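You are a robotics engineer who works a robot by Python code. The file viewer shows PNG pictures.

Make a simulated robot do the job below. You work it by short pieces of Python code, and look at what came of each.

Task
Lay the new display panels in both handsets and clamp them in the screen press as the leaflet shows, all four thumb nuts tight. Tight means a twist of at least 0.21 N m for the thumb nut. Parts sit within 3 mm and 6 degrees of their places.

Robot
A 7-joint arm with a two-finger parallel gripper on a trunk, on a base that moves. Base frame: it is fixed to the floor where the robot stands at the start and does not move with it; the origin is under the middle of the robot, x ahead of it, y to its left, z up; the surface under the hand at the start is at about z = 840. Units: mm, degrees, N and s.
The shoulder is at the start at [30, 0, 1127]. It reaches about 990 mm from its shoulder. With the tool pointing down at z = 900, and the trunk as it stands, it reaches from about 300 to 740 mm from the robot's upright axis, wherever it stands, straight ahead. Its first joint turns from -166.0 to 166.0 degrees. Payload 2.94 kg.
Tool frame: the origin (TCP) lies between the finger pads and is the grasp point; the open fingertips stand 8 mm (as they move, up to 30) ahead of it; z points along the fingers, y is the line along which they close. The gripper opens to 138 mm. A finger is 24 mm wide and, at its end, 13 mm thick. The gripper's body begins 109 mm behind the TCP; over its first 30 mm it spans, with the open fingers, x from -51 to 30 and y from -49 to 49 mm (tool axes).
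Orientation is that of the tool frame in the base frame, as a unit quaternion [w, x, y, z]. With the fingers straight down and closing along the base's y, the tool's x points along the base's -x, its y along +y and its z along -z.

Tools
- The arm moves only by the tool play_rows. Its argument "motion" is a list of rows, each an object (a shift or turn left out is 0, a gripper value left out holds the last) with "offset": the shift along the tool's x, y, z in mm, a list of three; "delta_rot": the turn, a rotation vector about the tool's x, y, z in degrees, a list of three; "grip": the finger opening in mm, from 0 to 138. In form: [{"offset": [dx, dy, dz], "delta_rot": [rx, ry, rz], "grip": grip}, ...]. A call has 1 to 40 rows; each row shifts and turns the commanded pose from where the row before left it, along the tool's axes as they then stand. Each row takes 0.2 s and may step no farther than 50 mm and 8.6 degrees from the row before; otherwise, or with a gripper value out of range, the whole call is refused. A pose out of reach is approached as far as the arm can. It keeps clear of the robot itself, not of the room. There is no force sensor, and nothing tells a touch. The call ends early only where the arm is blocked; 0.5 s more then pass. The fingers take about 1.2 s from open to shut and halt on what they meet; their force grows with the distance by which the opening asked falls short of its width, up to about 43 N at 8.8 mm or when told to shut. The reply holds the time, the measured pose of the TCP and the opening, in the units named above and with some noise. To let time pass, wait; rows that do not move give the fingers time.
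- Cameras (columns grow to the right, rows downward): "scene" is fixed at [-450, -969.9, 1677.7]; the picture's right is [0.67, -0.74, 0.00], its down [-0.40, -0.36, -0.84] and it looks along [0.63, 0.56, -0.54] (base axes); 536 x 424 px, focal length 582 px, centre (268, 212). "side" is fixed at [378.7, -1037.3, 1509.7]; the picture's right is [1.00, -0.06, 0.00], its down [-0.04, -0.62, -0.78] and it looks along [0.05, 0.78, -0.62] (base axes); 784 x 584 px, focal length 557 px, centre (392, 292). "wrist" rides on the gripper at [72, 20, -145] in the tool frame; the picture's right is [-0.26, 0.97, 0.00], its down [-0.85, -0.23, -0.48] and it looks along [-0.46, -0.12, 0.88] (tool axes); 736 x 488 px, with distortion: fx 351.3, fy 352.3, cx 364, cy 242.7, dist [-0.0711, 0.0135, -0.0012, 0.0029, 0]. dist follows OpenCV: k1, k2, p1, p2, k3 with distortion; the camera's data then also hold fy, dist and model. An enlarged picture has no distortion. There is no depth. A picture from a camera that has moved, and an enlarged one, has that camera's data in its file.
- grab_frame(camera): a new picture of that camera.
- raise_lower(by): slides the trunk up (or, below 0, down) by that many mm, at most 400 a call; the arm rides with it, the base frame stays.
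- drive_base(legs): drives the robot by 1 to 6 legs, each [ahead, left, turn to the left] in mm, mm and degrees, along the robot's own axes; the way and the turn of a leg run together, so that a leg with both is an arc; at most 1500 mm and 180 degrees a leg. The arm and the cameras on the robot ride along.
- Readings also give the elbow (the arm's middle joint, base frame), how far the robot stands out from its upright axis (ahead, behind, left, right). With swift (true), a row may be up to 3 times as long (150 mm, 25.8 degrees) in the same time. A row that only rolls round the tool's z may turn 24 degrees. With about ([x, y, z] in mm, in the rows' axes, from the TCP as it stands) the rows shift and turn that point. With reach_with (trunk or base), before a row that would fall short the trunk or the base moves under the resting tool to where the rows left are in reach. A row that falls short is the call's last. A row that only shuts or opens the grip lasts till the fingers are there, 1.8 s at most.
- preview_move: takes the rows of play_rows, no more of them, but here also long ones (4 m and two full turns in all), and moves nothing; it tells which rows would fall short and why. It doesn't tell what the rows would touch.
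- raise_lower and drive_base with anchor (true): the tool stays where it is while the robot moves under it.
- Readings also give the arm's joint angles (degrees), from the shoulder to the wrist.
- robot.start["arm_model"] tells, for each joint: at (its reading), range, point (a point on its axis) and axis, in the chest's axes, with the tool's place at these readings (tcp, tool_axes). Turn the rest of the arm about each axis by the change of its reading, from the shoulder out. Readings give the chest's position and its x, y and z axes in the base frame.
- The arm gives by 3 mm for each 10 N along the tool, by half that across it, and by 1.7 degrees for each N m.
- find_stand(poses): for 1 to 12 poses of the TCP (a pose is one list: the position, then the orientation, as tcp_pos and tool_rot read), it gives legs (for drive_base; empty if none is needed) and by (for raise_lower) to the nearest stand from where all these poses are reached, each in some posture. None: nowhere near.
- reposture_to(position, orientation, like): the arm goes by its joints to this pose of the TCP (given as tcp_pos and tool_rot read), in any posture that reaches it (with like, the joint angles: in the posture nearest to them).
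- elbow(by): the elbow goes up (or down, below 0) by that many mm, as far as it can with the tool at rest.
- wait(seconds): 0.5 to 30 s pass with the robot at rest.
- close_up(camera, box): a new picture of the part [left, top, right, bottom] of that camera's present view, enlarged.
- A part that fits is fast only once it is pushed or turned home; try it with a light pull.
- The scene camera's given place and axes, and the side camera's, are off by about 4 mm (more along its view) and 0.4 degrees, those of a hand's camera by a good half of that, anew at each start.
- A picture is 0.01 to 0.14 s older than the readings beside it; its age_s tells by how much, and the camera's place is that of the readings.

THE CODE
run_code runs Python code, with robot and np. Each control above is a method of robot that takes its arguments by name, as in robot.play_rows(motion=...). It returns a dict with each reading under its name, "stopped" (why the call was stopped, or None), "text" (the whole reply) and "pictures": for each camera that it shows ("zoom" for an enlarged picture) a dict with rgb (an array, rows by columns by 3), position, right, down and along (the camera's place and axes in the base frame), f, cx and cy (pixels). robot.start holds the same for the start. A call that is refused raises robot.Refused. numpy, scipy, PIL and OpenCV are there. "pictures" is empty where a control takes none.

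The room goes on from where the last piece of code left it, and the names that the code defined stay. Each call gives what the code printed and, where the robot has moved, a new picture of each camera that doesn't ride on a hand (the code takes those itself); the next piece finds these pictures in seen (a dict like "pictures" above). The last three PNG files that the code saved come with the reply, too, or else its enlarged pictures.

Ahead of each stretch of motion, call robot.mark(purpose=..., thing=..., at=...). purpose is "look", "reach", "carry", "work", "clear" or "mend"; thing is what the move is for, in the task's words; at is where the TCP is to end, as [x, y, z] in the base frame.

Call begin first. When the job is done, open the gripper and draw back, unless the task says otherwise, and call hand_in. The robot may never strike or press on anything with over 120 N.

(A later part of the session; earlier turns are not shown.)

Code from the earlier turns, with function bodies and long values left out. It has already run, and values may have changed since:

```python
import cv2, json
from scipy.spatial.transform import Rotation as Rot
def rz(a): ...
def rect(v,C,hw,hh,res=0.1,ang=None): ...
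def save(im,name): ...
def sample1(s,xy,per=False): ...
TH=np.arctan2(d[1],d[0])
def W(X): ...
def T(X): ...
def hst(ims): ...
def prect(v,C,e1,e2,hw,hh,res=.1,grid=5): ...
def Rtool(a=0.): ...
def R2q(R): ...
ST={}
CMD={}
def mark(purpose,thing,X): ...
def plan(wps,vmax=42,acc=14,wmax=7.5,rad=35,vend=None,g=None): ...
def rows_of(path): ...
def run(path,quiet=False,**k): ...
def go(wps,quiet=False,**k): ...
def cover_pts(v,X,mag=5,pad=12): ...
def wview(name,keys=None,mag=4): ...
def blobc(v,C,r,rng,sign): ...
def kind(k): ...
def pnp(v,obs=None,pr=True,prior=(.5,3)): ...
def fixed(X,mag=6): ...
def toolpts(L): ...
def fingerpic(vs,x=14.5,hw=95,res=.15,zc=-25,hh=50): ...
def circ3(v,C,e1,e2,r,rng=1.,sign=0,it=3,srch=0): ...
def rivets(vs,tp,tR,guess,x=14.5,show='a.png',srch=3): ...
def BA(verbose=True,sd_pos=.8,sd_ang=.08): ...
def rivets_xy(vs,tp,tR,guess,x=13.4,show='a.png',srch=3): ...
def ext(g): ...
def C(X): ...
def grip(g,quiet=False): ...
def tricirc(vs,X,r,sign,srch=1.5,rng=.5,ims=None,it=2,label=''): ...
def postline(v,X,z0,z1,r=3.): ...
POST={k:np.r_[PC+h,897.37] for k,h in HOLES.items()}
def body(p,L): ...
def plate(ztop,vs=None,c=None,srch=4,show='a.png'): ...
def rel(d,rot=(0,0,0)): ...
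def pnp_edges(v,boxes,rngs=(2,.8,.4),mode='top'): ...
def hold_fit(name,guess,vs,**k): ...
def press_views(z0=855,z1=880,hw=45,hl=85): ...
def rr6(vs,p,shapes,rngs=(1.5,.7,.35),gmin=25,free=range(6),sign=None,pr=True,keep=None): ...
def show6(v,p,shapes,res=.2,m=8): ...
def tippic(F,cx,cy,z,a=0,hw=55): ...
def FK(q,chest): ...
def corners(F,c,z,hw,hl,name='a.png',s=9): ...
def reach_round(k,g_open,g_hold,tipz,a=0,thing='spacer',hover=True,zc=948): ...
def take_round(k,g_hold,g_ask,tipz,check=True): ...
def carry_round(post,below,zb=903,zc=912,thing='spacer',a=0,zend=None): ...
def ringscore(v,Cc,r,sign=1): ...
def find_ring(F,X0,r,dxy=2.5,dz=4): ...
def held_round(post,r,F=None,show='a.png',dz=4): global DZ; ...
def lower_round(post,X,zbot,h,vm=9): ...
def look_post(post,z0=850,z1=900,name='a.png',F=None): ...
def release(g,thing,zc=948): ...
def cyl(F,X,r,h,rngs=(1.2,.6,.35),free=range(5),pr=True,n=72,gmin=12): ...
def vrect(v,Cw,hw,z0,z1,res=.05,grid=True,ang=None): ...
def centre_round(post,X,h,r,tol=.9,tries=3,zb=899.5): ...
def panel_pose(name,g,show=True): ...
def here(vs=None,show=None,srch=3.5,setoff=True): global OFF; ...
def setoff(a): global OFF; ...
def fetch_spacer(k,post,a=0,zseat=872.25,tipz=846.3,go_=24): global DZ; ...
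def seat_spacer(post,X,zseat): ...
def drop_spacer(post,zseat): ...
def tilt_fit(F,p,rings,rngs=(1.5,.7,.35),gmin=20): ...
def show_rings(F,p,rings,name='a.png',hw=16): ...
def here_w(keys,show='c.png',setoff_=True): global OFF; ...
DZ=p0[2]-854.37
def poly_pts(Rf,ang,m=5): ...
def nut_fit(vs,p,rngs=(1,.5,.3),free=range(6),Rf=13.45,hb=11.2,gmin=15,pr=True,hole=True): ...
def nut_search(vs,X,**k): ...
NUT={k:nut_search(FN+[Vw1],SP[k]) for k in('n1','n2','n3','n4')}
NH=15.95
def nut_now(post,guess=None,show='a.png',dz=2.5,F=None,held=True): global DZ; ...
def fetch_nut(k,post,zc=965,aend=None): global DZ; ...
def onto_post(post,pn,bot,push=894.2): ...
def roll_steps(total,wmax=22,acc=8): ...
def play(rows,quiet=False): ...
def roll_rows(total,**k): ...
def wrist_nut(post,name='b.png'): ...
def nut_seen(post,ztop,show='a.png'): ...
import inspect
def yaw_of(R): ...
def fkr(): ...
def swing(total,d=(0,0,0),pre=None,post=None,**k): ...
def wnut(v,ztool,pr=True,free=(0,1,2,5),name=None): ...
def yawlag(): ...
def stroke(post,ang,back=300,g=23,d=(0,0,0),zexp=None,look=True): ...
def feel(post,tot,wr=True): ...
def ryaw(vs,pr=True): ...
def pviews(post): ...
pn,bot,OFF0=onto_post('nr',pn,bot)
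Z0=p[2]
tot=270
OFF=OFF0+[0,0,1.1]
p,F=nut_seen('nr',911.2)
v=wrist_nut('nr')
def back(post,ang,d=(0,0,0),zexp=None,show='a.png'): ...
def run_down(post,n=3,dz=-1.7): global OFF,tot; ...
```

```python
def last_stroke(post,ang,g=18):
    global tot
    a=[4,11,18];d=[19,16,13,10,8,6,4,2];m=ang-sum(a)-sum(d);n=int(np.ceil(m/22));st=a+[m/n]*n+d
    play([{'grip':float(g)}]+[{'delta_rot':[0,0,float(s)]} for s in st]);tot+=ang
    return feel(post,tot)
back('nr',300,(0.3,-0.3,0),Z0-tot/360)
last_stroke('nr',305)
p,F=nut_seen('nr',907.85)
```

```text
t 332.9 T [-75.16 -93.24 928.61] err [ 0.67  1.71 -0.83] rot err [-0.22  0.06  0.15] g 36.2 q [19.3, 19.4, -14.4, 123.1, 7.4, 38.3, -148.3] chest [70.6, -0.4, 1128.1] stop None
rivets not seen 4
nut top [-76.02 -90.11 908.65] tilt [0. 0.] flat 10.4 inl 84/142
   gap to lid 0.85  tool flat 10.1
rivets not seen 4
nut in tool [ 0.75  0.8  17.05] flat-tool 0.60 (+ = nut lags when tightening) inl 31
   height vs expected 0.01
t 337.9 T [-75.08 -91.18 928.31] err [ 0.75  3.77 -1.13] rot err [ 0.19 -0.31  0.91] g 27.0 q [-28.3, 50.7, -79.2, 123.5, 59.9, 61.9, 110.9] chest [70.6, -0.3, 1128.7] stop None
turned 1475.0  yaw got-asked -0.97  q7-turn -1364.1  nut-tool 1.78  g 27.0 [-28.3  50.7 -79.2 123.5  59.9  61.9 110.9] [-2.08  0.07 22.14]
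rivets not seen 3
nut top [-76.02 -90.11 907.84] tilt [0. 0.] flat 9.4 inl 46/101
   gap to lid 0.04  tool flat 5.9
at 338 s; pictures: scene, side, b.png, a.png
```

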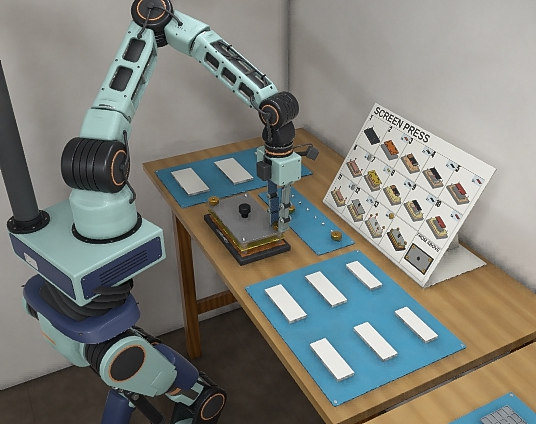

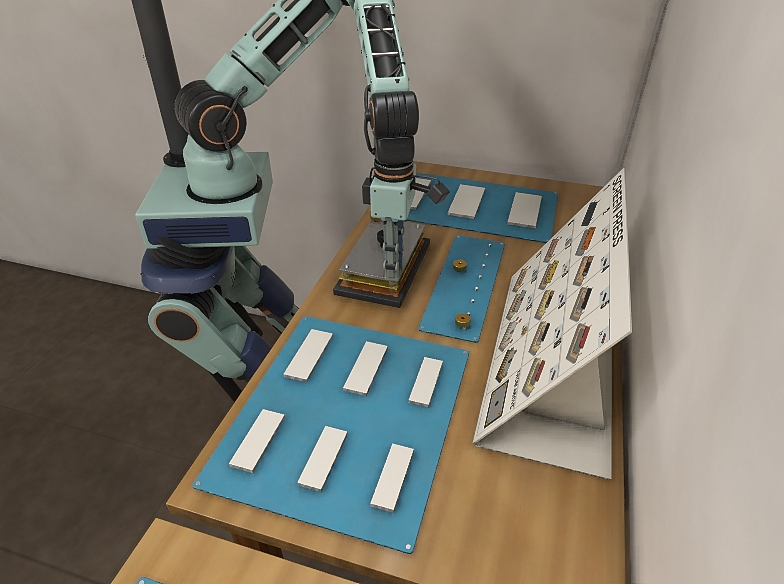

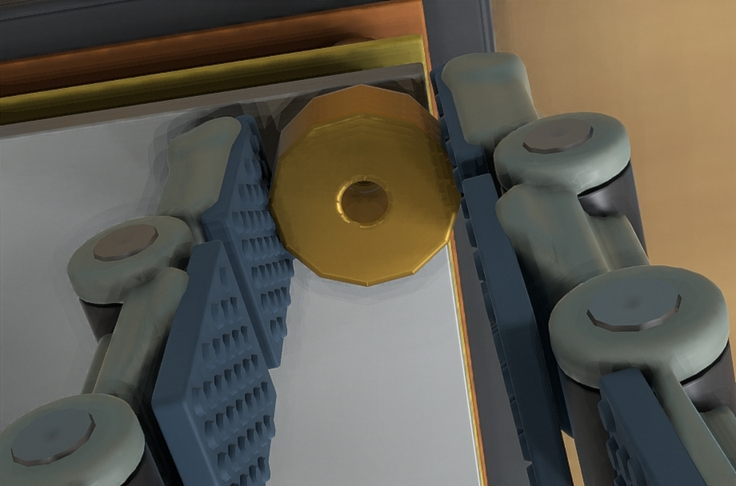

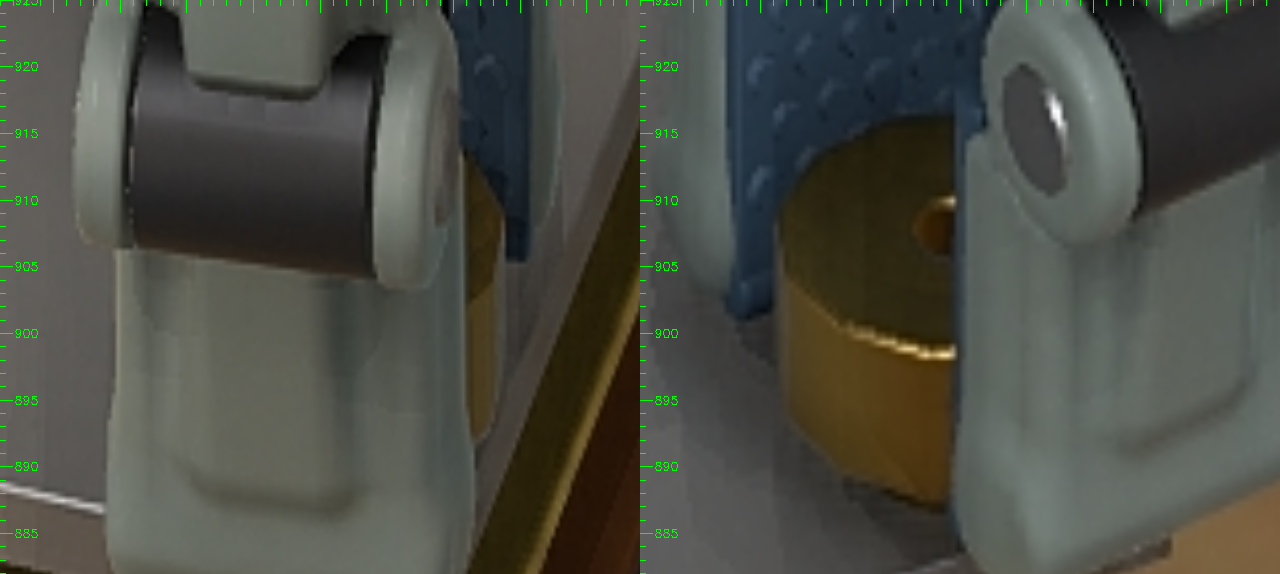

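```python
def let_go(post,z=968):
    q0=np.array(ST['r']['joint angles']);y0=yawlag();release(38,'thumb nut',z)
    s=yawlag()-y0;print('spring-back %.2f deg = %.2f N m'%(s,s/1.7),np.array(ST['r']['joint angles'])-q0)
let_go('nr')
print(yaw_of(CMD['R']))
```

```text
t 338.7 T [-76.59 -91.42 927.61] err [-0.76  3.52 -1.83] rot err [ 0.05 -0.22 -0.13] g 38.3 q [-28.2, 50.8, -79.3, 123.6, 60.0, 62.0, 111.7] chest [70.5, -0.4, 1128.7] stop None
spring-back 1.09 deg = 0.64 N m [ 0.1  0.1 -0.1  0.1  0.1  0.1  0.8]
95.0
at 339 s; pictures: scene, side
```

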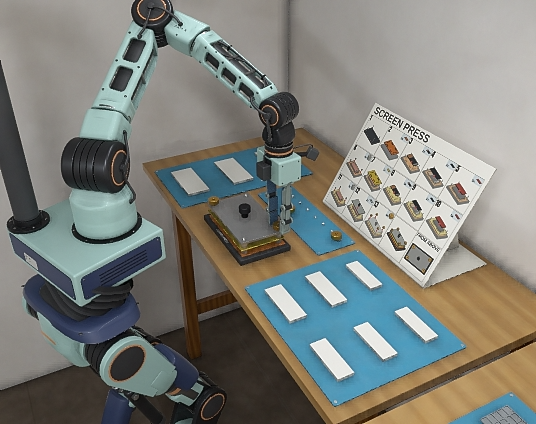

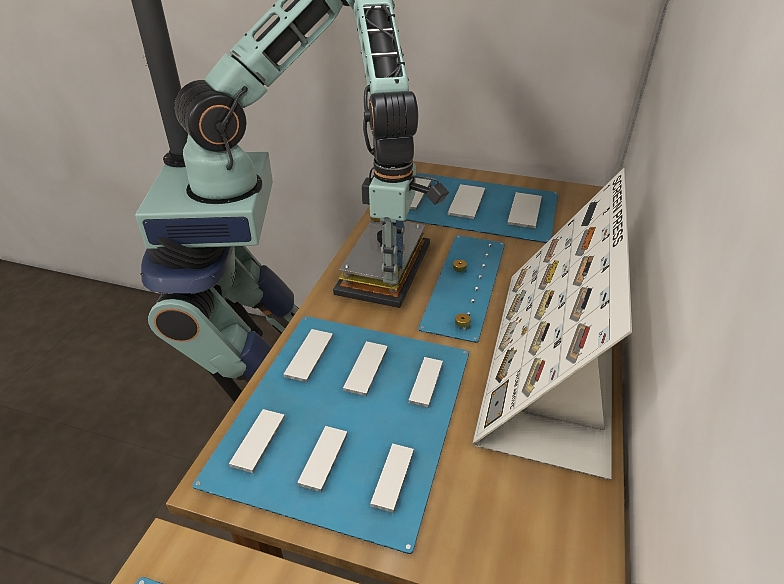

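```python
n=NUT['n4'];Fk=fixed(W([[n[0]+a,n[1]+b,z] for a in(-45,45) for b in(-45,45) for z in(838,862)]))
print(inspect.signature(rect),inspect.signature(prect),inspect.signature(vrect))
ims=[]
for v in Fk:
    im=vrect(v,W([n[0],n[1],0]),42,825,885,.14)
    ims.append(im)
save(hst(ims),'a.png')
def top(v,c,z,h=45,s=.15):
    g=np.arange(-h,h,s);U,V=np.meshgrid(-g,-g,indexing='ij');X=W(np.c_[(U+c[0]).ravel(),(V+c[1]).ravel(),np.full(U.size,z)]);im=np.ascontiguousarray(sample1(v,v.proj(X.reshape(*U.shape,3))).astype(np.uint8))
    for a,col in((15.9,(0,255,0)),(-14.1,(255,0,0))):
        for sg in(1,-1):
            R2=rz(np.radians(a))[:2,:2];q=np.array([[19,-12],[32,-12],[32,12],[19,12],[13.5,12],[13.5,-12]])*sg@R2.T
            cv2.polylines(im,[np.c_[(h-q[:,1])/s,(h-q[:,0])/s].astype(np.int32)],True,col,1)
    return im
save(hst([top(v,n,845) for v in Fk]),'b.png')
```

```text
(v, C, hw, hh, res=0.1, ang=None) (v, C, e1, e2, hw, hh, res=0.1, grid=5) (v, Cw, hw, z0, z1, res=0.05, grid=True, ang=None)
at 339 s; pictures: a.png, b.png
```

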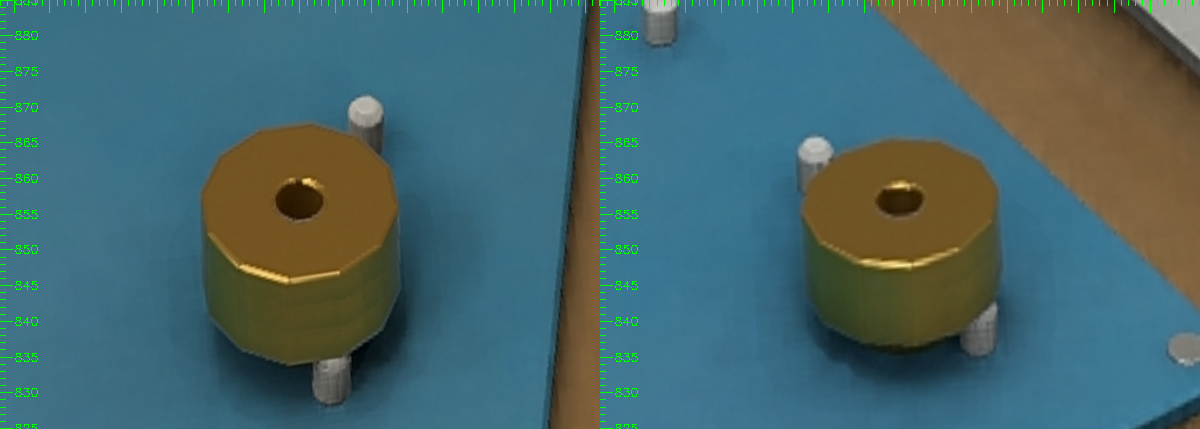

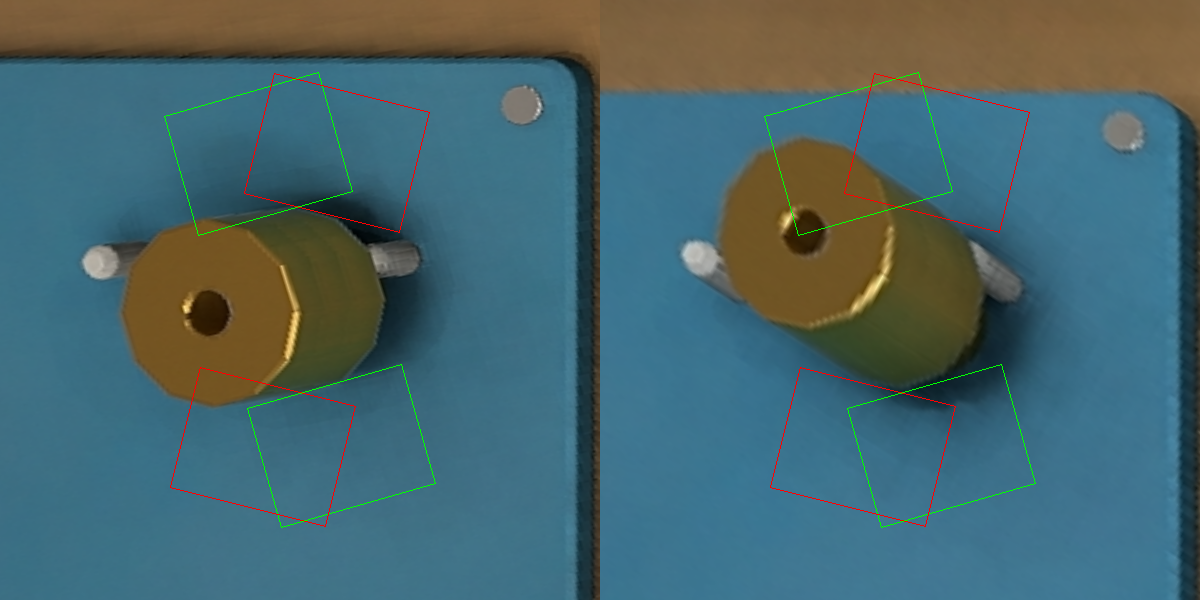

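```python
def fetch2(k,post,a0,a,aend,zc=962):
    """a0: present yaw (unwrapped), a: yaw for the grasp, aend: yaw over the post"""
    global DZ
    assert abs((yaw_of(CMD['R'])-a0+180)%360-180)<1
    n=NUT[k];assert abs((a-n[5]+15)%30-15)<1.5;tl=n[3:5] if np.abs(n[3:5]).max()>1.5 else np.zeros(2)
    Rl=Rot.from_rotvec(np.radians([*tl,0])).as_matrix();Rg=rz(TH)@Rl@rz(TH).T@Rtool(a);G=n[:3]+Rl[:,2]*(ext(27)-12.6)
    mark('reach','thumb nut',W(G));p0=T(CMD['p']+OFF);up=C([p0[0],p0[1],zc]);setoff([1.2,4.4,-3.0]);mix=lambda x,y,t:Rtool(x+(y-x)*t)
    A=C([G[0],G[1],zc-8]);mid=(up+A)/2
    go([(up,mix(a0,a,.12)),(mid,mix(a0,a,.48)),(A,mix(a0,a,.84),38),(C(G+Rl[:,2]*20),Rg)],vmax=36,acc=11,rad=26,wmax=8.4)
    here(show='c.png');setoff((rz(TH).T@OFF+[1.2,4.2,-3.1])/2)
    go([(C(G),)],vmax=8,acc=4);here();s0=T(CMD['p']+OFF);e=Rg[:,0]@rz(TH)@(G-s0);print('x error',e,'y error',Rg[:,1]@rz(TH)@(G-s0),'z error',s0[2]-G[2])
    if abs(e)>.9:
        go([(CMD['p']+Rg[:,0]*e*.8,)],vmax=2,acc=2);here()
    grip(20);assert abs(ST['g']-27)<2
    here();s0=T(CMD['p']+OFF);o=Rg.T@rz(TH)@(n[:3]-s0);DZ=o[2];print('nut in tool',o)
    Re=Rtool(aend);sh=(rz(TH).T@Re[:,0]*o[0])[:2]
    P=POST[post];below=DZ+NH;mark('carry','thumb nut',W([P[0],P[1],896+below]));up=C([s0[0],s0[1],925+below]);setoff([.6,4.4,-3.4])
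    xy=P[:2]-sh;A=C([*xy,925+below]);mid=(up+A)/2
    go([(up,mix(a,aend,.2)),(mid,mix(a,aend,.56)),(A,mix(a,aend,.93)),(C([*xy,903+below]),Re)],vmax=32,acc=9,rad=26,wmax=8.4)
    assert ST['g']>25
    return nut_now(post)
NUT['n4'][:5]=[67.3,-129.45,856.95,-3.4,-1.2]
pn,bot=fetch2('n4','fr',-265,-164.0,10)
```

```text
t 342.3 T [  65.82 -126.36  894.05] err [ 0.5   5.27 -3.1 ] rot err [-0.14  0.03  0.07] g 38.3 q [-4.3, 51.8, -52.8, 95.2, 45.4, 54.7, 30.8] chest [70.7, -0.5, 1128.1] stop None
seen TCP [  66.91 -126.24  893.25] tip z 863.26 seen-cmd [ 1.59  5.4  -3.91] half gap 34.01 n 7 res 0.08
t 343.6 T [  65.46 -129.39  875.12] err [-0.08  3.84 -2.57] rot err [-0.19 -0.07  0.07] g 38.3 q [-3.2, 53.3, -51.1, 95.5, 46.8, 52.7, 30.0] chest [70.6, -0.4, 1128.1] stop None
seen TCP [  66.47 -127.94  873.46] tip z 843.48 seen-cmd [ 0.93  5.28 -4.23] half gap 34.02 n 7 res 0.08
x error -0.6409304585127863 y error 0.3209020288467731 z error -0.7308811284924559
t 344.7 T [  65.46 -129.39  875.02] err [-0.08  3.84 -2.67] rot err [-0.19 -0.07  0.07] g 27.2 q [-3.2, 53.4, -51.0, 95.5, 46.8, 52.7, 30.0] chest [70.5, -0.4, 1128.1] stop None
seen TCP [  66.56 -128.    873.64] tip z 843.75 seen-cmd [ 1.01  5.22 -4.06] half gap 27.97 n 7 res 0.10
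nut in tool [-0.54  0.25 16.75]
t 350.0 T [-77.55  88.96 937.73] err [-1.02  3.77 -1.38] rot err [ 0.04 -0.16  0.06] g 26.6 q [-12.1, 19.2, -20.2, 122.2, 10.1, 40.2, -94.1] chest [70.6, -0.4, 1128.1] stop None
seen TCP [-76.46  90.41 936.56] tip z 906.70 seen-cmd [ 0.07  5.21 -2.54] half gap 27.92 n 8 res 0.16
nut top [-76.59  90.65 920.72] tilt [-0.31 -0.1 ] flat 10.7 inl 125/181
   tool flat 10.1 nut-TCP [ -0.14   0.24 -15.84] bottom [-76.57  90.56 904.77] to go [ 0.55 -0.43]
at 350 s; pictures: scene, side, c.png, a.png
```

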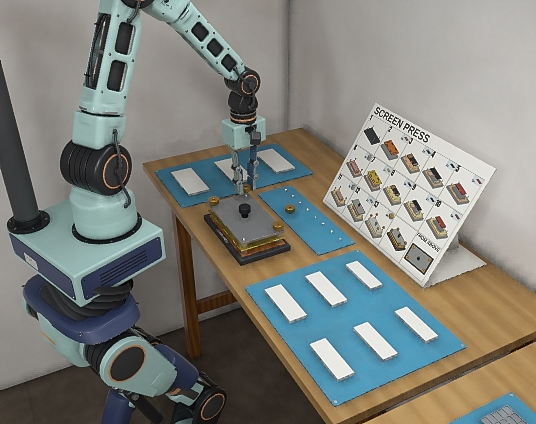

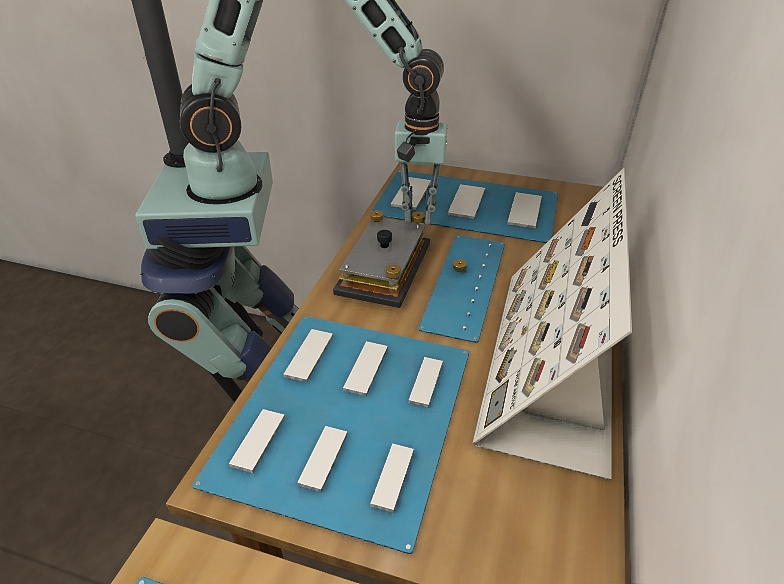

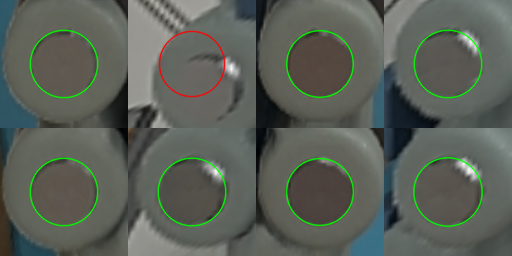

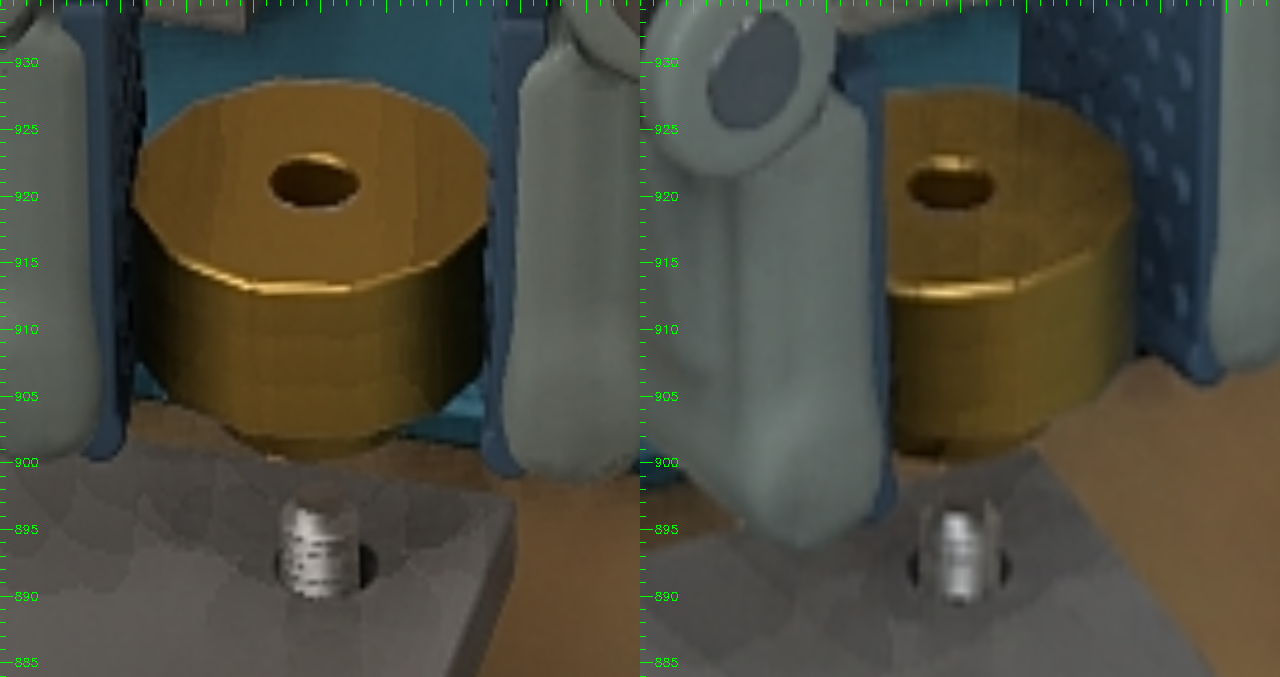

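```python
pn,bot,OFF0=onto_post('fr',pn,bot)
p,F=nut_seen('fr',911.9,show=None);Z0=p[2];v=wrist_nut('fr');wnut(v,DZ,free=(0,1,5));print(ST['r']["joints allow a turn about the tool's z of"],T(CMD['p']+OFF0))
```

```text
t 351.3 T [-74.56  90.4  931.82] err [ 1.52  5.59 -1.11] rot err [-0.06 -0.1  -0.1 ] g 26.6 q [-11.7, 20.1, -19.8, 122.3, 10.6, 39.1, -94.5] chest [70.4, -0.4, 1128.1] stop None
seen TCP [-75.57  90.09 929.91] tip z 900.04 seen-cmd [ 0.51  5.27 -3.02] half gap 27.91 n 8 res 0.10
nut top [-75.57  90.24 914.12] tilt [-0.39 -0.17] flat 10.1 inl 113/183
   tool flat 9.9 nut-TCP [ -0.01   0.15 -15.78] bottom [-75.53  90.13 898.17] to go [-0.49 -0.  ]
t 352.1 T [-76.08  87.91 928.41] err [ 0.23  3.12 -0.54] rot err [ 0.    0.   -0.26] g 26.6 q [-11.4, 20.4, -19.6, 122.4, 11.0, 38.9, -94.9] chest [70.1, -0.2, 1128.2] stop None
seen TCP [-75.96  89.95 927.75] tip z 897.89 seen-cmd [ 0.35  5.16 -1.19] half gap 27.91 n 8 res 0.15
nut top [-76.04  90.15 911.9 ] tilt [-1.09 -0.49] flat 9.2 inl 117/183
   tool flat 9.7 nut-TCP [ -0.08   0.21 -15.85] bottom [-75.9   89.85 895.95] to go [-0.12  0.28]
push lag 1.8258895185088022
seen TCP [-75.92  90.04 927.7 ] tip z 897.84 seen-cmd [ 0.39  5.25 -1.24] half gap 27.92 n 8 res 0.17
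nut top [-76.02  90.13 911.98] tilt [0. 0.] flat 10.4 inl 112/180
   gap to lid 4.18  tool flat 9.7
nut in tool [ 0.87  0.47 15.85] flat-tool -0.03 (+ = nut lags when tightening) inl 46
[310.0, -140.0] [-75.8   90.06 925.92]
at 352 s; pictures: scene, side, a.png, b.png
```

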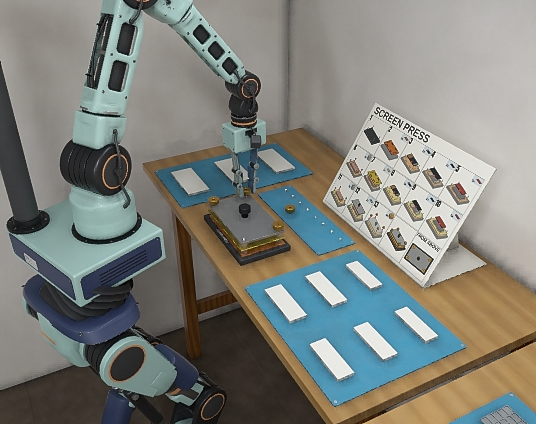

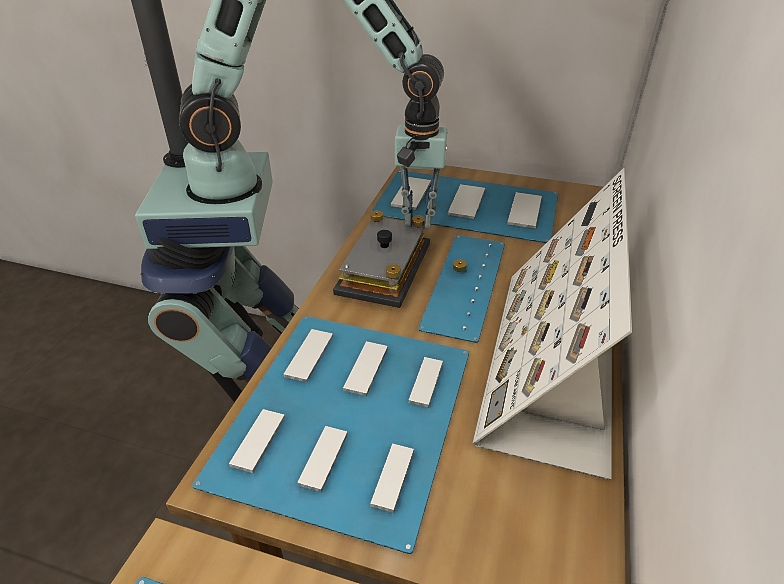

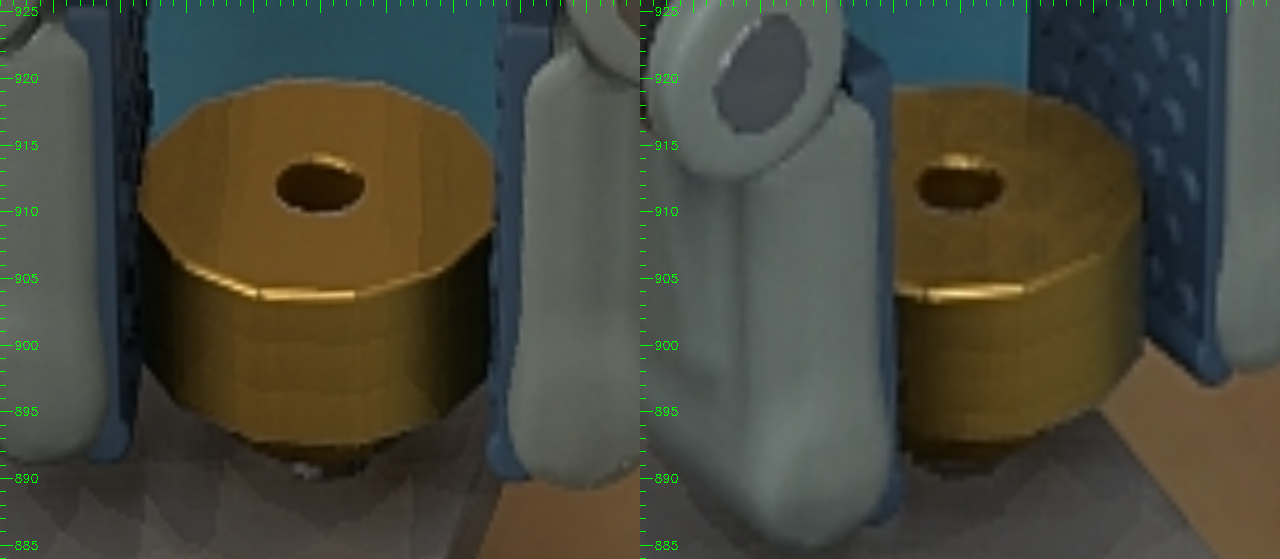

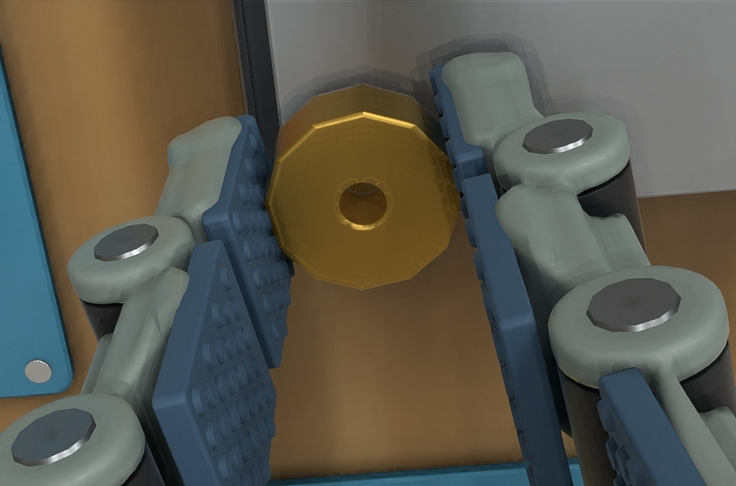

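```python
def start_nut(post,ang):
    global tot,OFF
    mark('work','thumb nut',CMD['p']+OFF)
    swing(ang);tot=ang;OFF=OFF0+[0,0,1.1]
    print(fkr()[0],'yaw got-asked %.2f'%yawlag())
    p,F=nut_seen(post,Z0-ang/360);print('down',Z0-p[2]);v=wrist_nut(post);wnut(v,DZ,free=(0,1,5))
    assert abs(Z0-p[2]-ang/360)<.2
def run_down(post,plan_,dz=0):
    global tot,OFF
    OFF=OFF0.copy();mark('work','thumb nut',CMD['p']+OFF+[0,0,dz])
    for i,(b,f_) in enumerate(plan_):
        back(post,b,(0,0,dz if i==0 else 0),Z0-tot/360)
        swing(f_,pre=22);tot+=f_;print('total',tot,'yaw got-asked %.2f'%yawlag(),fkr()[0])
Z0=911.95
start_nut('fr',260)
run_down('fr',[(330,305),(300,305),(300,305)])
```

```text
t 355.5 T [-75.81  89.18 929.01] err [0.5  4.4  0.06] rot err [ 0.21  0.08 -0.19] g 26.6 q [-52.9, 46.7, -75.7, 122.4, 55.9, 58.8, 126.7] chest [70.4, -0.3, 1126.7] stop None
[494.23 -38.81 930.25] yaw got-asked 0.14
rivets not seen 3
nut top [-76.02  90.13 911.22] tilt [0. 0.] flat 20.5 inl 54/109
   gap to lid 3.42  tool flat 19.8
down 0.7282124878713603
nut in tool [ 1.05  0.18 15.85] flat-tool -1.22 (+ = nut lags when tightening) inl 42
t 360.0 T [-76.97  88.   928.81] err [-0.66  3.22 -0.14] rot err [-0.12  0.1   0.01] g 37.1 q [2.7, 19.5, -3.4, 122.3, 1.7, 38.3, -156.5] chest [71.5, -0.6, 1127.4] stop None
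rivets not seen 0
nut top [-76.02  90.13 911.22] tilt [0. 0.] flat 22.9 inl 40/109
   gap to lid 3.42  tool flat 20.0
rivets not seen 0
nut in tool [ 1.46 -0.41 14.7 ] flat-tool 0.75 (+ = nut lags when tightening) inl 38
   height vs expected -0.00
t 364.5 T [-76.66  89.72 927.51] err [-0.34  4.94 -1.44] rot err [ 0.25  0.03 -0.49] g 27.1 q [-50.9, 42.4, -71.6, 122.4, 51.8, 55.1, 105.2] chest [70.9, 0.4, 1126.0] stop None
total 565 yaw got-asked 0.49 [494.41 -37.9  928.64]
t 368.7 T [-75.98  88.48 927.01] err [ 0.34  3.7  -1.94] rot err [-0.11 -0.12  0.08] g 37.2 q [1.4, 19.5, -5.0, 122.5, 2.4, 38.0, -152.4] chest [70.8, 1.5, 1126.6] stop None
rivets not seen 2
nut top [-76.02  90.13 910.52] tilt [0. 0.] flat 14.7 inl 38/95
   gap to lid 2.72  tool flat 15.1
rivets not seen 2
nut in tool [ 0.32 -0.8  15.41] flat-tool 0.12 (+ = nut lags when tightening) inl 38
   height vs expected 0.13
t 373.1 T [-76.21  89.68 926.01] err [ 0.1   4.89 -2.94] rot err [ 0.21 -0.14 -0.28] g 27.0 q [-51.2, 43.2, -72.1, 122.6, 52.9, 55.2, 109.3] chest [71.2, 1.6, 1126.8] stop None
total 870 yaw got-asked 0.41 [495.24 -37.17 927.7 ]
t 377.3 T [-75.31  89.27 927.51] err [ 1.    4.48 -1.44] rot err [-0.23  0.11  0.01] g 37.0 q [0.8, 19.7, -5.5, 122.2, 2.6, 38.3, -147.4] chest [70.9, 1.5, 1126.8] stop None
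rivets not seen 2
nut top [-76.02  90.13 909.68] tilt [0. 0.] flat 10.9 inl 45/99
   gap to lid 1.88  tool flat 10.0
rivets not seen 2
nut in tool [ 0.58  0.13 16.25] flat-tool -0.90 (+ = nut lags when tightening) inl 37
   height vs expected 0.15
t 381.7 T [-76.32  89.96 927.21] err [-0.    5.17 -1.74] rot err [ 0.21 -0.15 -0.38] g 27.1 q [-51.5, 43.9, -72.6, 122.5, 53.4, 55.8, 113.9] chest [70.9, 1.8, 1126.8] stop None
total 1175 yaw got-asked 0.29 [494.92 -36.51 927.4 ]
at 382 s; pictures: scene, side, a.png, b.png
```

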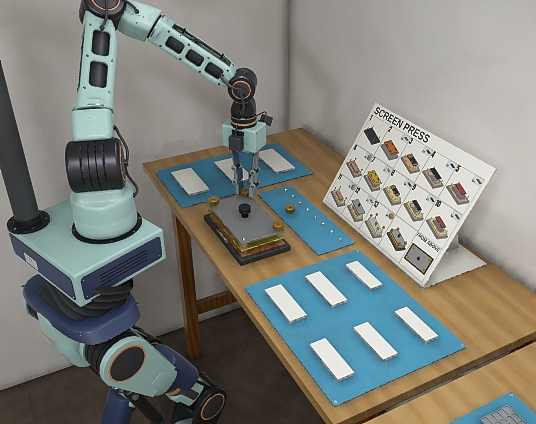

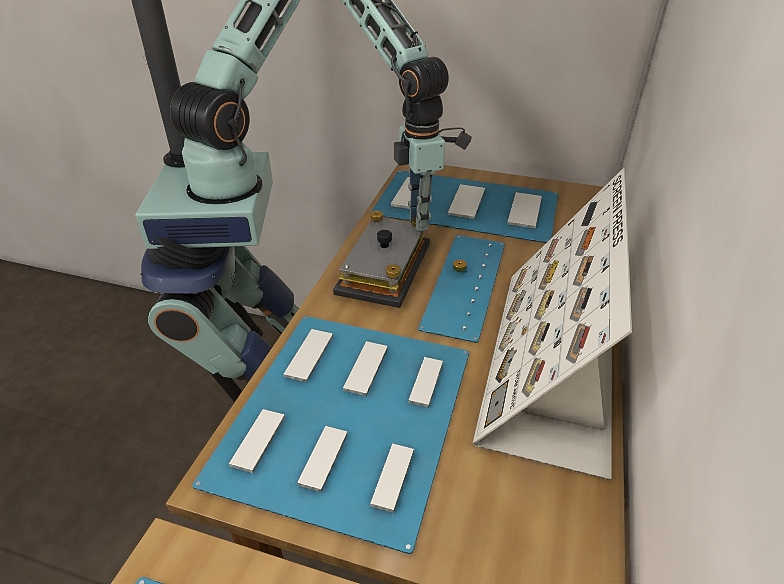

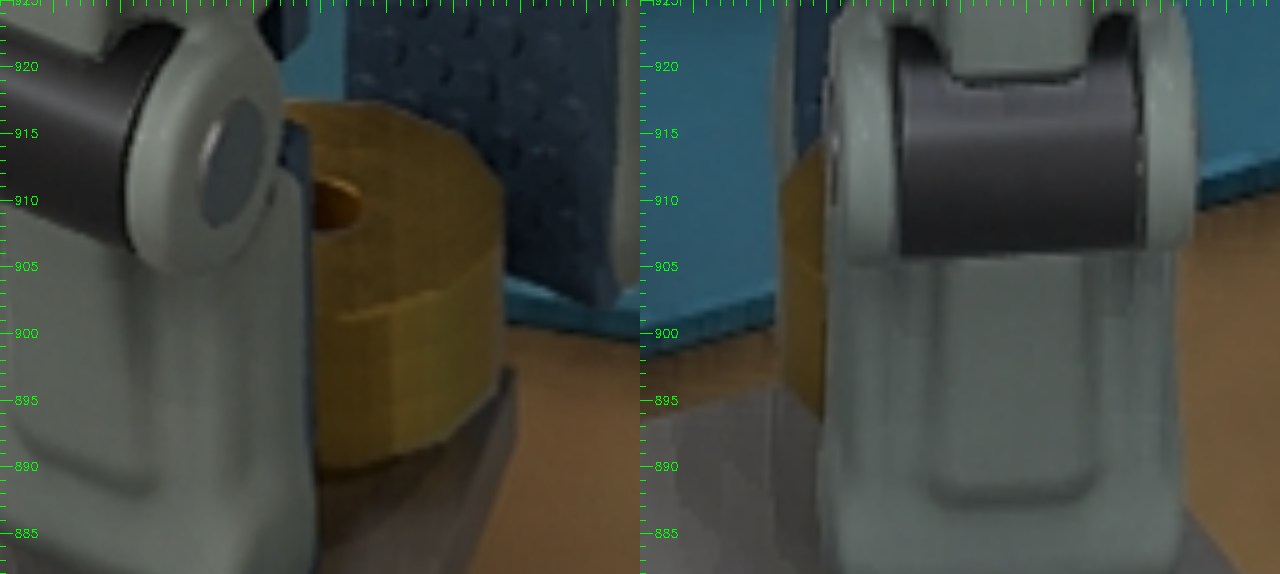

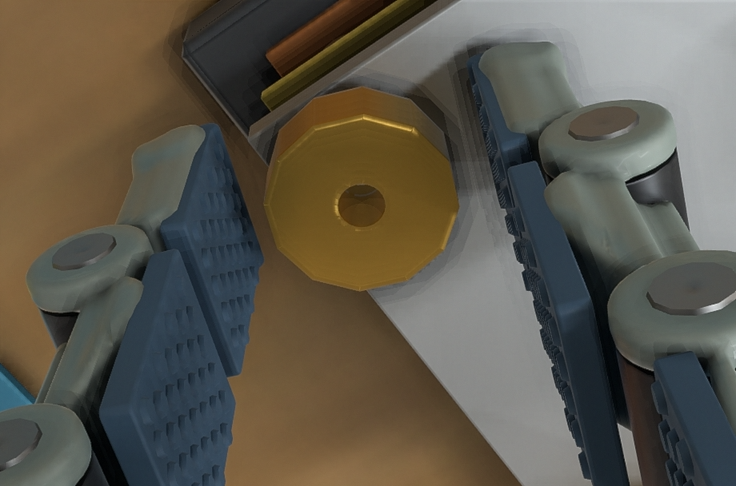

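```python
p,F=nut_seen('fr',Z0-tot/360,show=None);print('vs expected',p[2]-(Z0-tot/360))
back('fr',300,(0,0,0),Z0-tot/360)
last_stroke('fr',300)
p,F=nut_seen('fr',907.9)
```

```text
rivets not seen 4
nut top [-76.02  90.13 908.69] tilt [0. 0.] flat 2.9 inl 53/110
   gap to lid 0.89  tool flat 4.6
vs expected 0.0072997354449171326
t 385.8 T [-76.35  87.48 928.71] err [-0.04  2.7  -0.24] rot err [-0.11  0.12  0.07] g 37.4 q [0.2, 19.5, -6.3, 122.3, 3.2, 38.4, -143.1] chest [70.8, 1.4, 1126.7] stop None
rivets not seen 4
nut top [-76.02  90.13 908.7 ] tilt [0. 0.] flat 6.6 inl 67/118
   gap to lid 0.90  tool flat 5.1
rivets not seen 4
nut in tool [ 1.08 -0.68 17.23] flat-tool -0.69 (+ = nut lags when tightening) inl 38
   height vs expected 0.01
t 390.7 T [-75.8   89.72 928.11] err [ 0.51  4.94 -0.84] rot err [ 0.15 -0.05  0.79] g 27.2 q [-51.2, 43.1, -72.0, 122.4, 52.6, 55.4, 113.4] chest [70.7, 1.7, 1126.9] stop None
turned 1475.0  yaw got-asked -0.86  q7-turn -1361.6  nut-tool 0.49  g 27.2 [-51.2  43.1 -72.  122.4  52.6  55.4 113.4] [-0.11  0.15 20.15]
rivets not seen 4
nut top [-76.02  90.13 907.91] tilt [0. 0.] flat 6.6 inl 52/110
   gap to lid 0.11  tool flat 5.8
at 391 s; pictures: scene, side, b.png, a.png
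```

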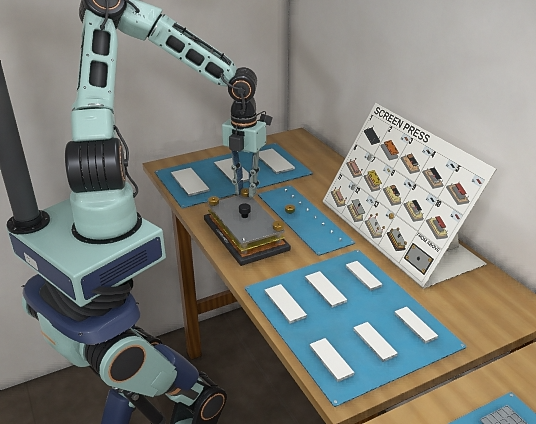

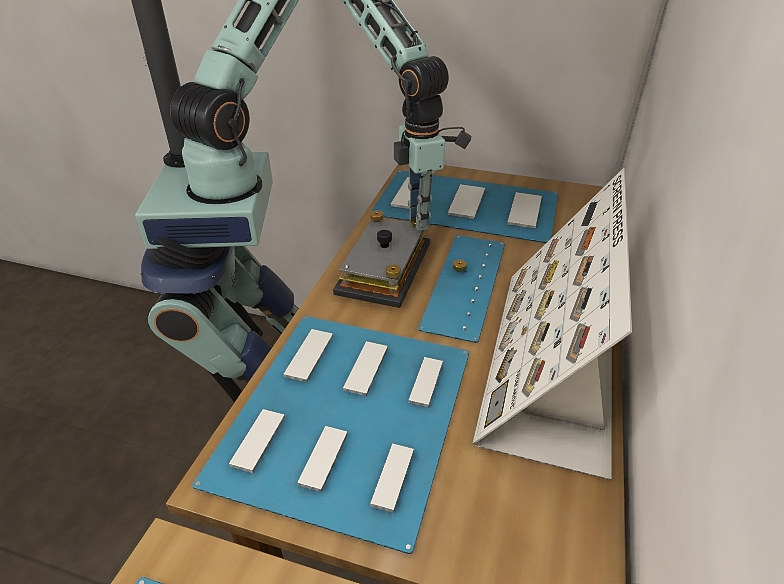

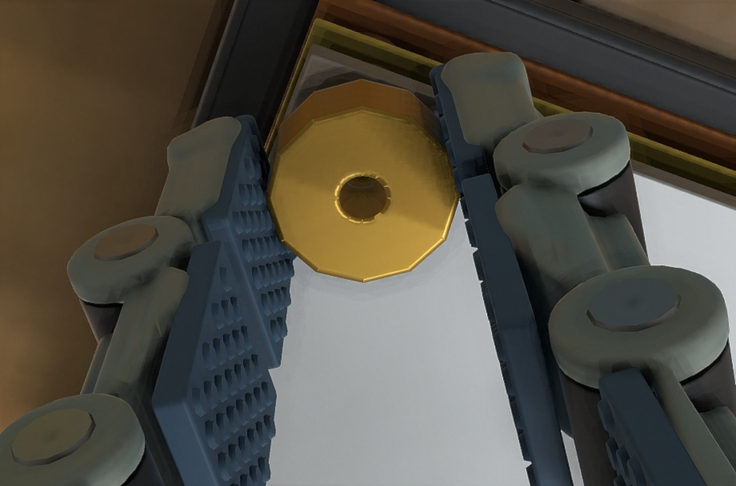

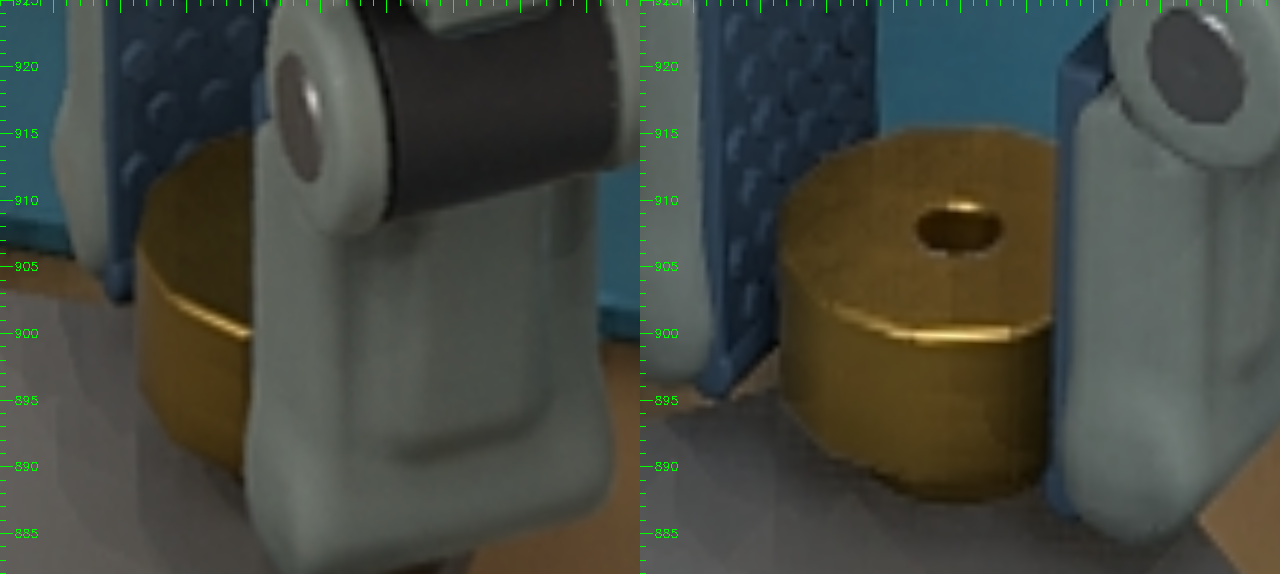

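```python
y0=yawlag();let_go('fr',962);assert yawlag()-y0>.6
print(POST)
pn,bot=fetch2('n2','nl',-235,-163.3,10)
```

```text
t 391.3 T [-75.3   88.95 927.51] err [ 1.02  4.17 -1.44] rot err [ 0.2   0.11 -0.03] g 38.0 q [-51.0, 43.3, -72.1, 122.3, 52.7, 55.5, 113.9] chest [70.8, 1.5, 1126.8] stop None
spring-back 0.76 deg = 0.45 N m [ 0.2  0.2 -0.1 -0.1  0.1  0.1  0.5]
{'fl': array([-168.18,   90.13,  897.37]), 'fr': array([-76.02,  90.13, 897.37]), 'nl': array([-168.18,  -90.11,  897.37]), 'nr': array([-76.02, -90.11, 897.37])}
t 394.4 T [ 25.86  33.68 895.96] err [-0.66  2.46 -0.92] rot err [-0.1   0.05  0.02] g 38.0 q [-21.9, 44.9, -50.0, 104.6, 43.4, 51.9, 45.2] chest [70.8, 1.5, 1126.3] stop None
seen TCP [ 26.92  34.6  894.76] tip z 864.77 seen-cmd [ 0.4   3.38 -2.12] half gap 33.98 n 7 res 0.14
t 395.8 T [ 26.34  34.39 876.03] err [-0.58  2.56 -0.47] rot err [0.05 0.1  0.02] g 38.0 q [-20.7, 46.8, -48.0, 104.7, 45.1, 49.8, 44.3] chest [70.8, 1.5, 1126.3] stop None
seen TCP [ 27.33  35.96 874.16] tip z 844.17 seen-cmd [ 0.41  4.13 -2.33] half gap 33.97 n 8 res 0.11
x error -0.4349371187051581 y error 0.2763246106966441 z error 0.2775710975720358
t 396.9 T [ 26.52  34.46 875.93] err [-0.39  2.63 -0.57] rot err [0.05 0.1  0.02] g 27.0 q [-20.6, 46.8, -48.0, 104.7, 45.2, 49.7, 44.3] chest [70.8, 1.5, 1126.3] stop None
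seen TCP [ 27.47  35.94 874.32] tip z 844.45 seen-cmd [ 0.56  4.1  -2.17] half gap 28.06 n 8 res 0.14
nut in tool [-0.37  0.14 17.72]
t 402.2 T [-169.75  -90.4   937.53] err [-1.04  4.48 -2.55] rot err [0.21 0.14 0.22] g 27.0 q [5.8, 7.4, -31.3, 139.3, 6.9, 34.7, -122.1] chest [70.8, 1.5, 1126.7] stop None
seen TCP [-169.11  -90.01  937.06] tip z 907.18 seen-cmd [-0.39  4.87 -3.01] half gap 28.07 n 8 res 0.08
nut top [-169.15  -90.27  919.41] tilt [-0.64 -0.3 ] flat 12.1 inl 120/185
   tool flat 10.2 nut-TCP [ -0.04  -0.26 -17.65] bottom [-169.07  -90.44  903.46] to go [0.89 0.33]
at 402 s; pictures: scene, side, c.png, a.png
```

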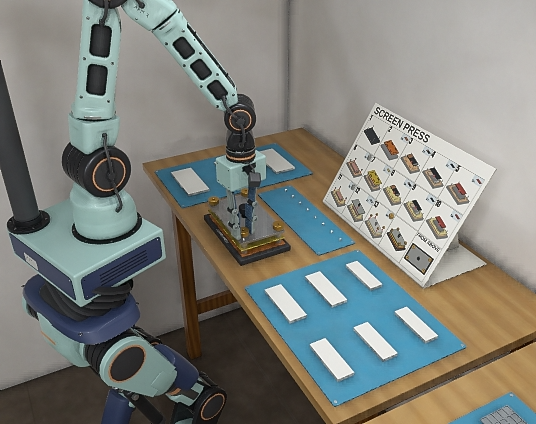

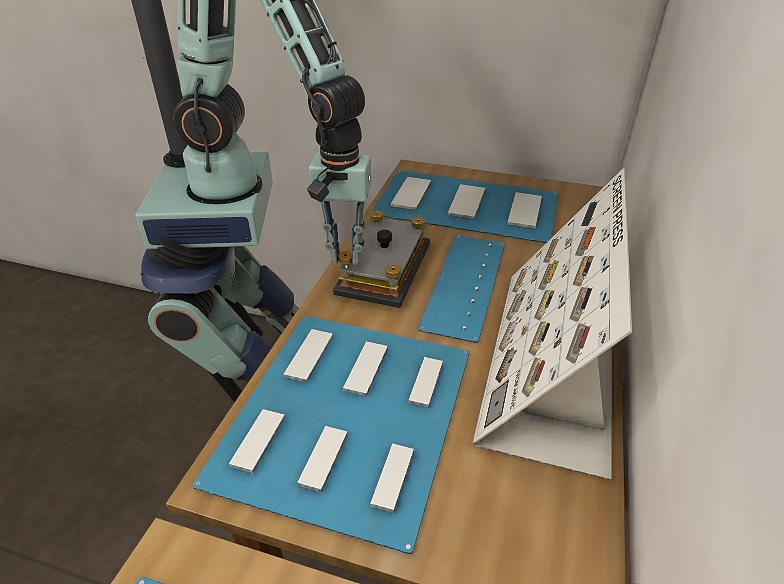

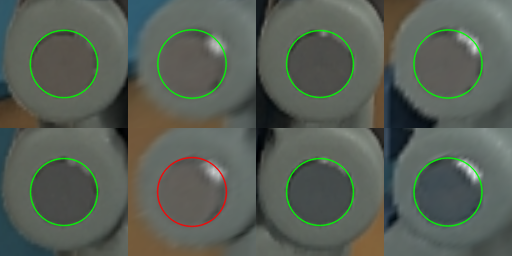

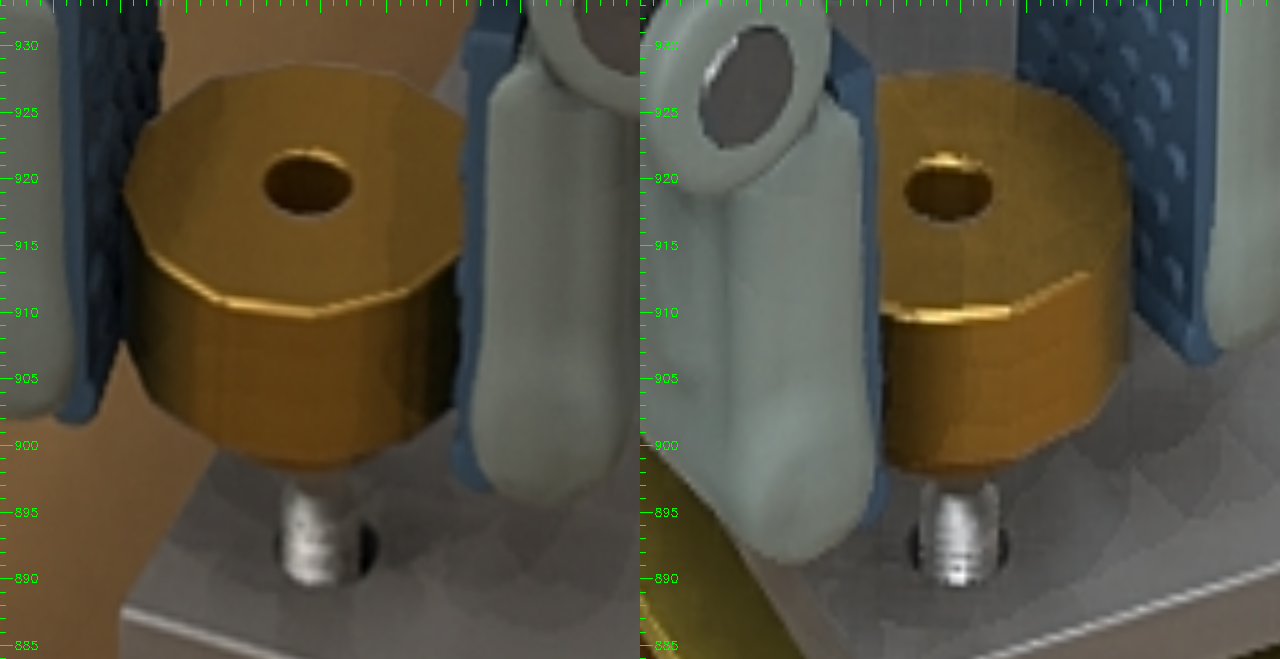

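```python
pn,bot,OFF0=onto_post('nl',pn,bot)
p,F=nut_seen('nl',911.9,show=None);Z0=(p[2]+pn[2])/2;v=wrist_nut('nl');wnut(v,DZ,free=(0,1,5));print(ST['r']["joints allow a turn about the tool's z of"],T(CMD['p']+OFF0))
print(robot.preview_move(motion=roll_rows(275))['text'])
```

```text
t 403.3 T [-167.9   -90.77  933.02] err [ 0.07  3.91 -2.19] rot err [0.31 0.09 0.22] g 27.0 q [6.2, 8.3, -31.0, 139.3, 7.9, 33.9, -123.0] chest [70.9, 1.5, 1126.7] stop None
seen TCP [-167.73  -90.03  932.44] tip z 902.57 seen-cmd [ 0.25  4.65 -2.76] half gap 28.07 n 8 res 0.15
nut top [-167.74  -90.33  914.8 ] tilt [-0.61 -0.44] flat 11.1 inl 119/186
   tool flat 10.2 nut-TCP [ -0.01  -0.3  -17.65] bottom [-167.61  -90.5   898.85] to go [-0.57  0.39]
t 404.3 T [-168.75  -91.09  931.42] err [-0.52  3.44  0.86] rot err [0.23 0.4  0.15] g 27.0 q [6.5, 9.1, -30.8, 139.1, 8.5, 33.9, -123.5] chest [70.5, 1.8, 1126.8] stop None
seen TCP [-167.91  -90.21  930.02] tip z 900.15 seen-cmd [ 0.31  4.31 -0.53] half gap 28.05 n 8 res 0.13
nut top [-168.2   -90.28  911.99] tilt [-0.75 -0.69] flat 9.2 inl 116/186
   tool flat 10.1 nut-TCP [ -0.29  -0.07 -18.04] bottom [-168.01  -90.49  896.04] to go [-0.17  0.38]
push lag 2.230521877308206
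seen TCP [-167.9   -90.17  929.99] tip z 900.11 seen-cmd [ 0.33  4.36 -0.57] half gap 28.06 n 8 res 0.15
nut top [-168.18  -90.11  911.89] tilt [0. 0.] flat 9.7 inl 111/180
   gap to lid 4.09  tool flat 10.1
nut in tool [ 0.21  1.18 18.02] flat-tool 0.64 (+ = nut lags when tightening) inl 35
[350.0, -50.0] [-167.98  -89.88  927.79]
every row is in reach
at 404 s; pictures: scene, side, a.png, b.png
```

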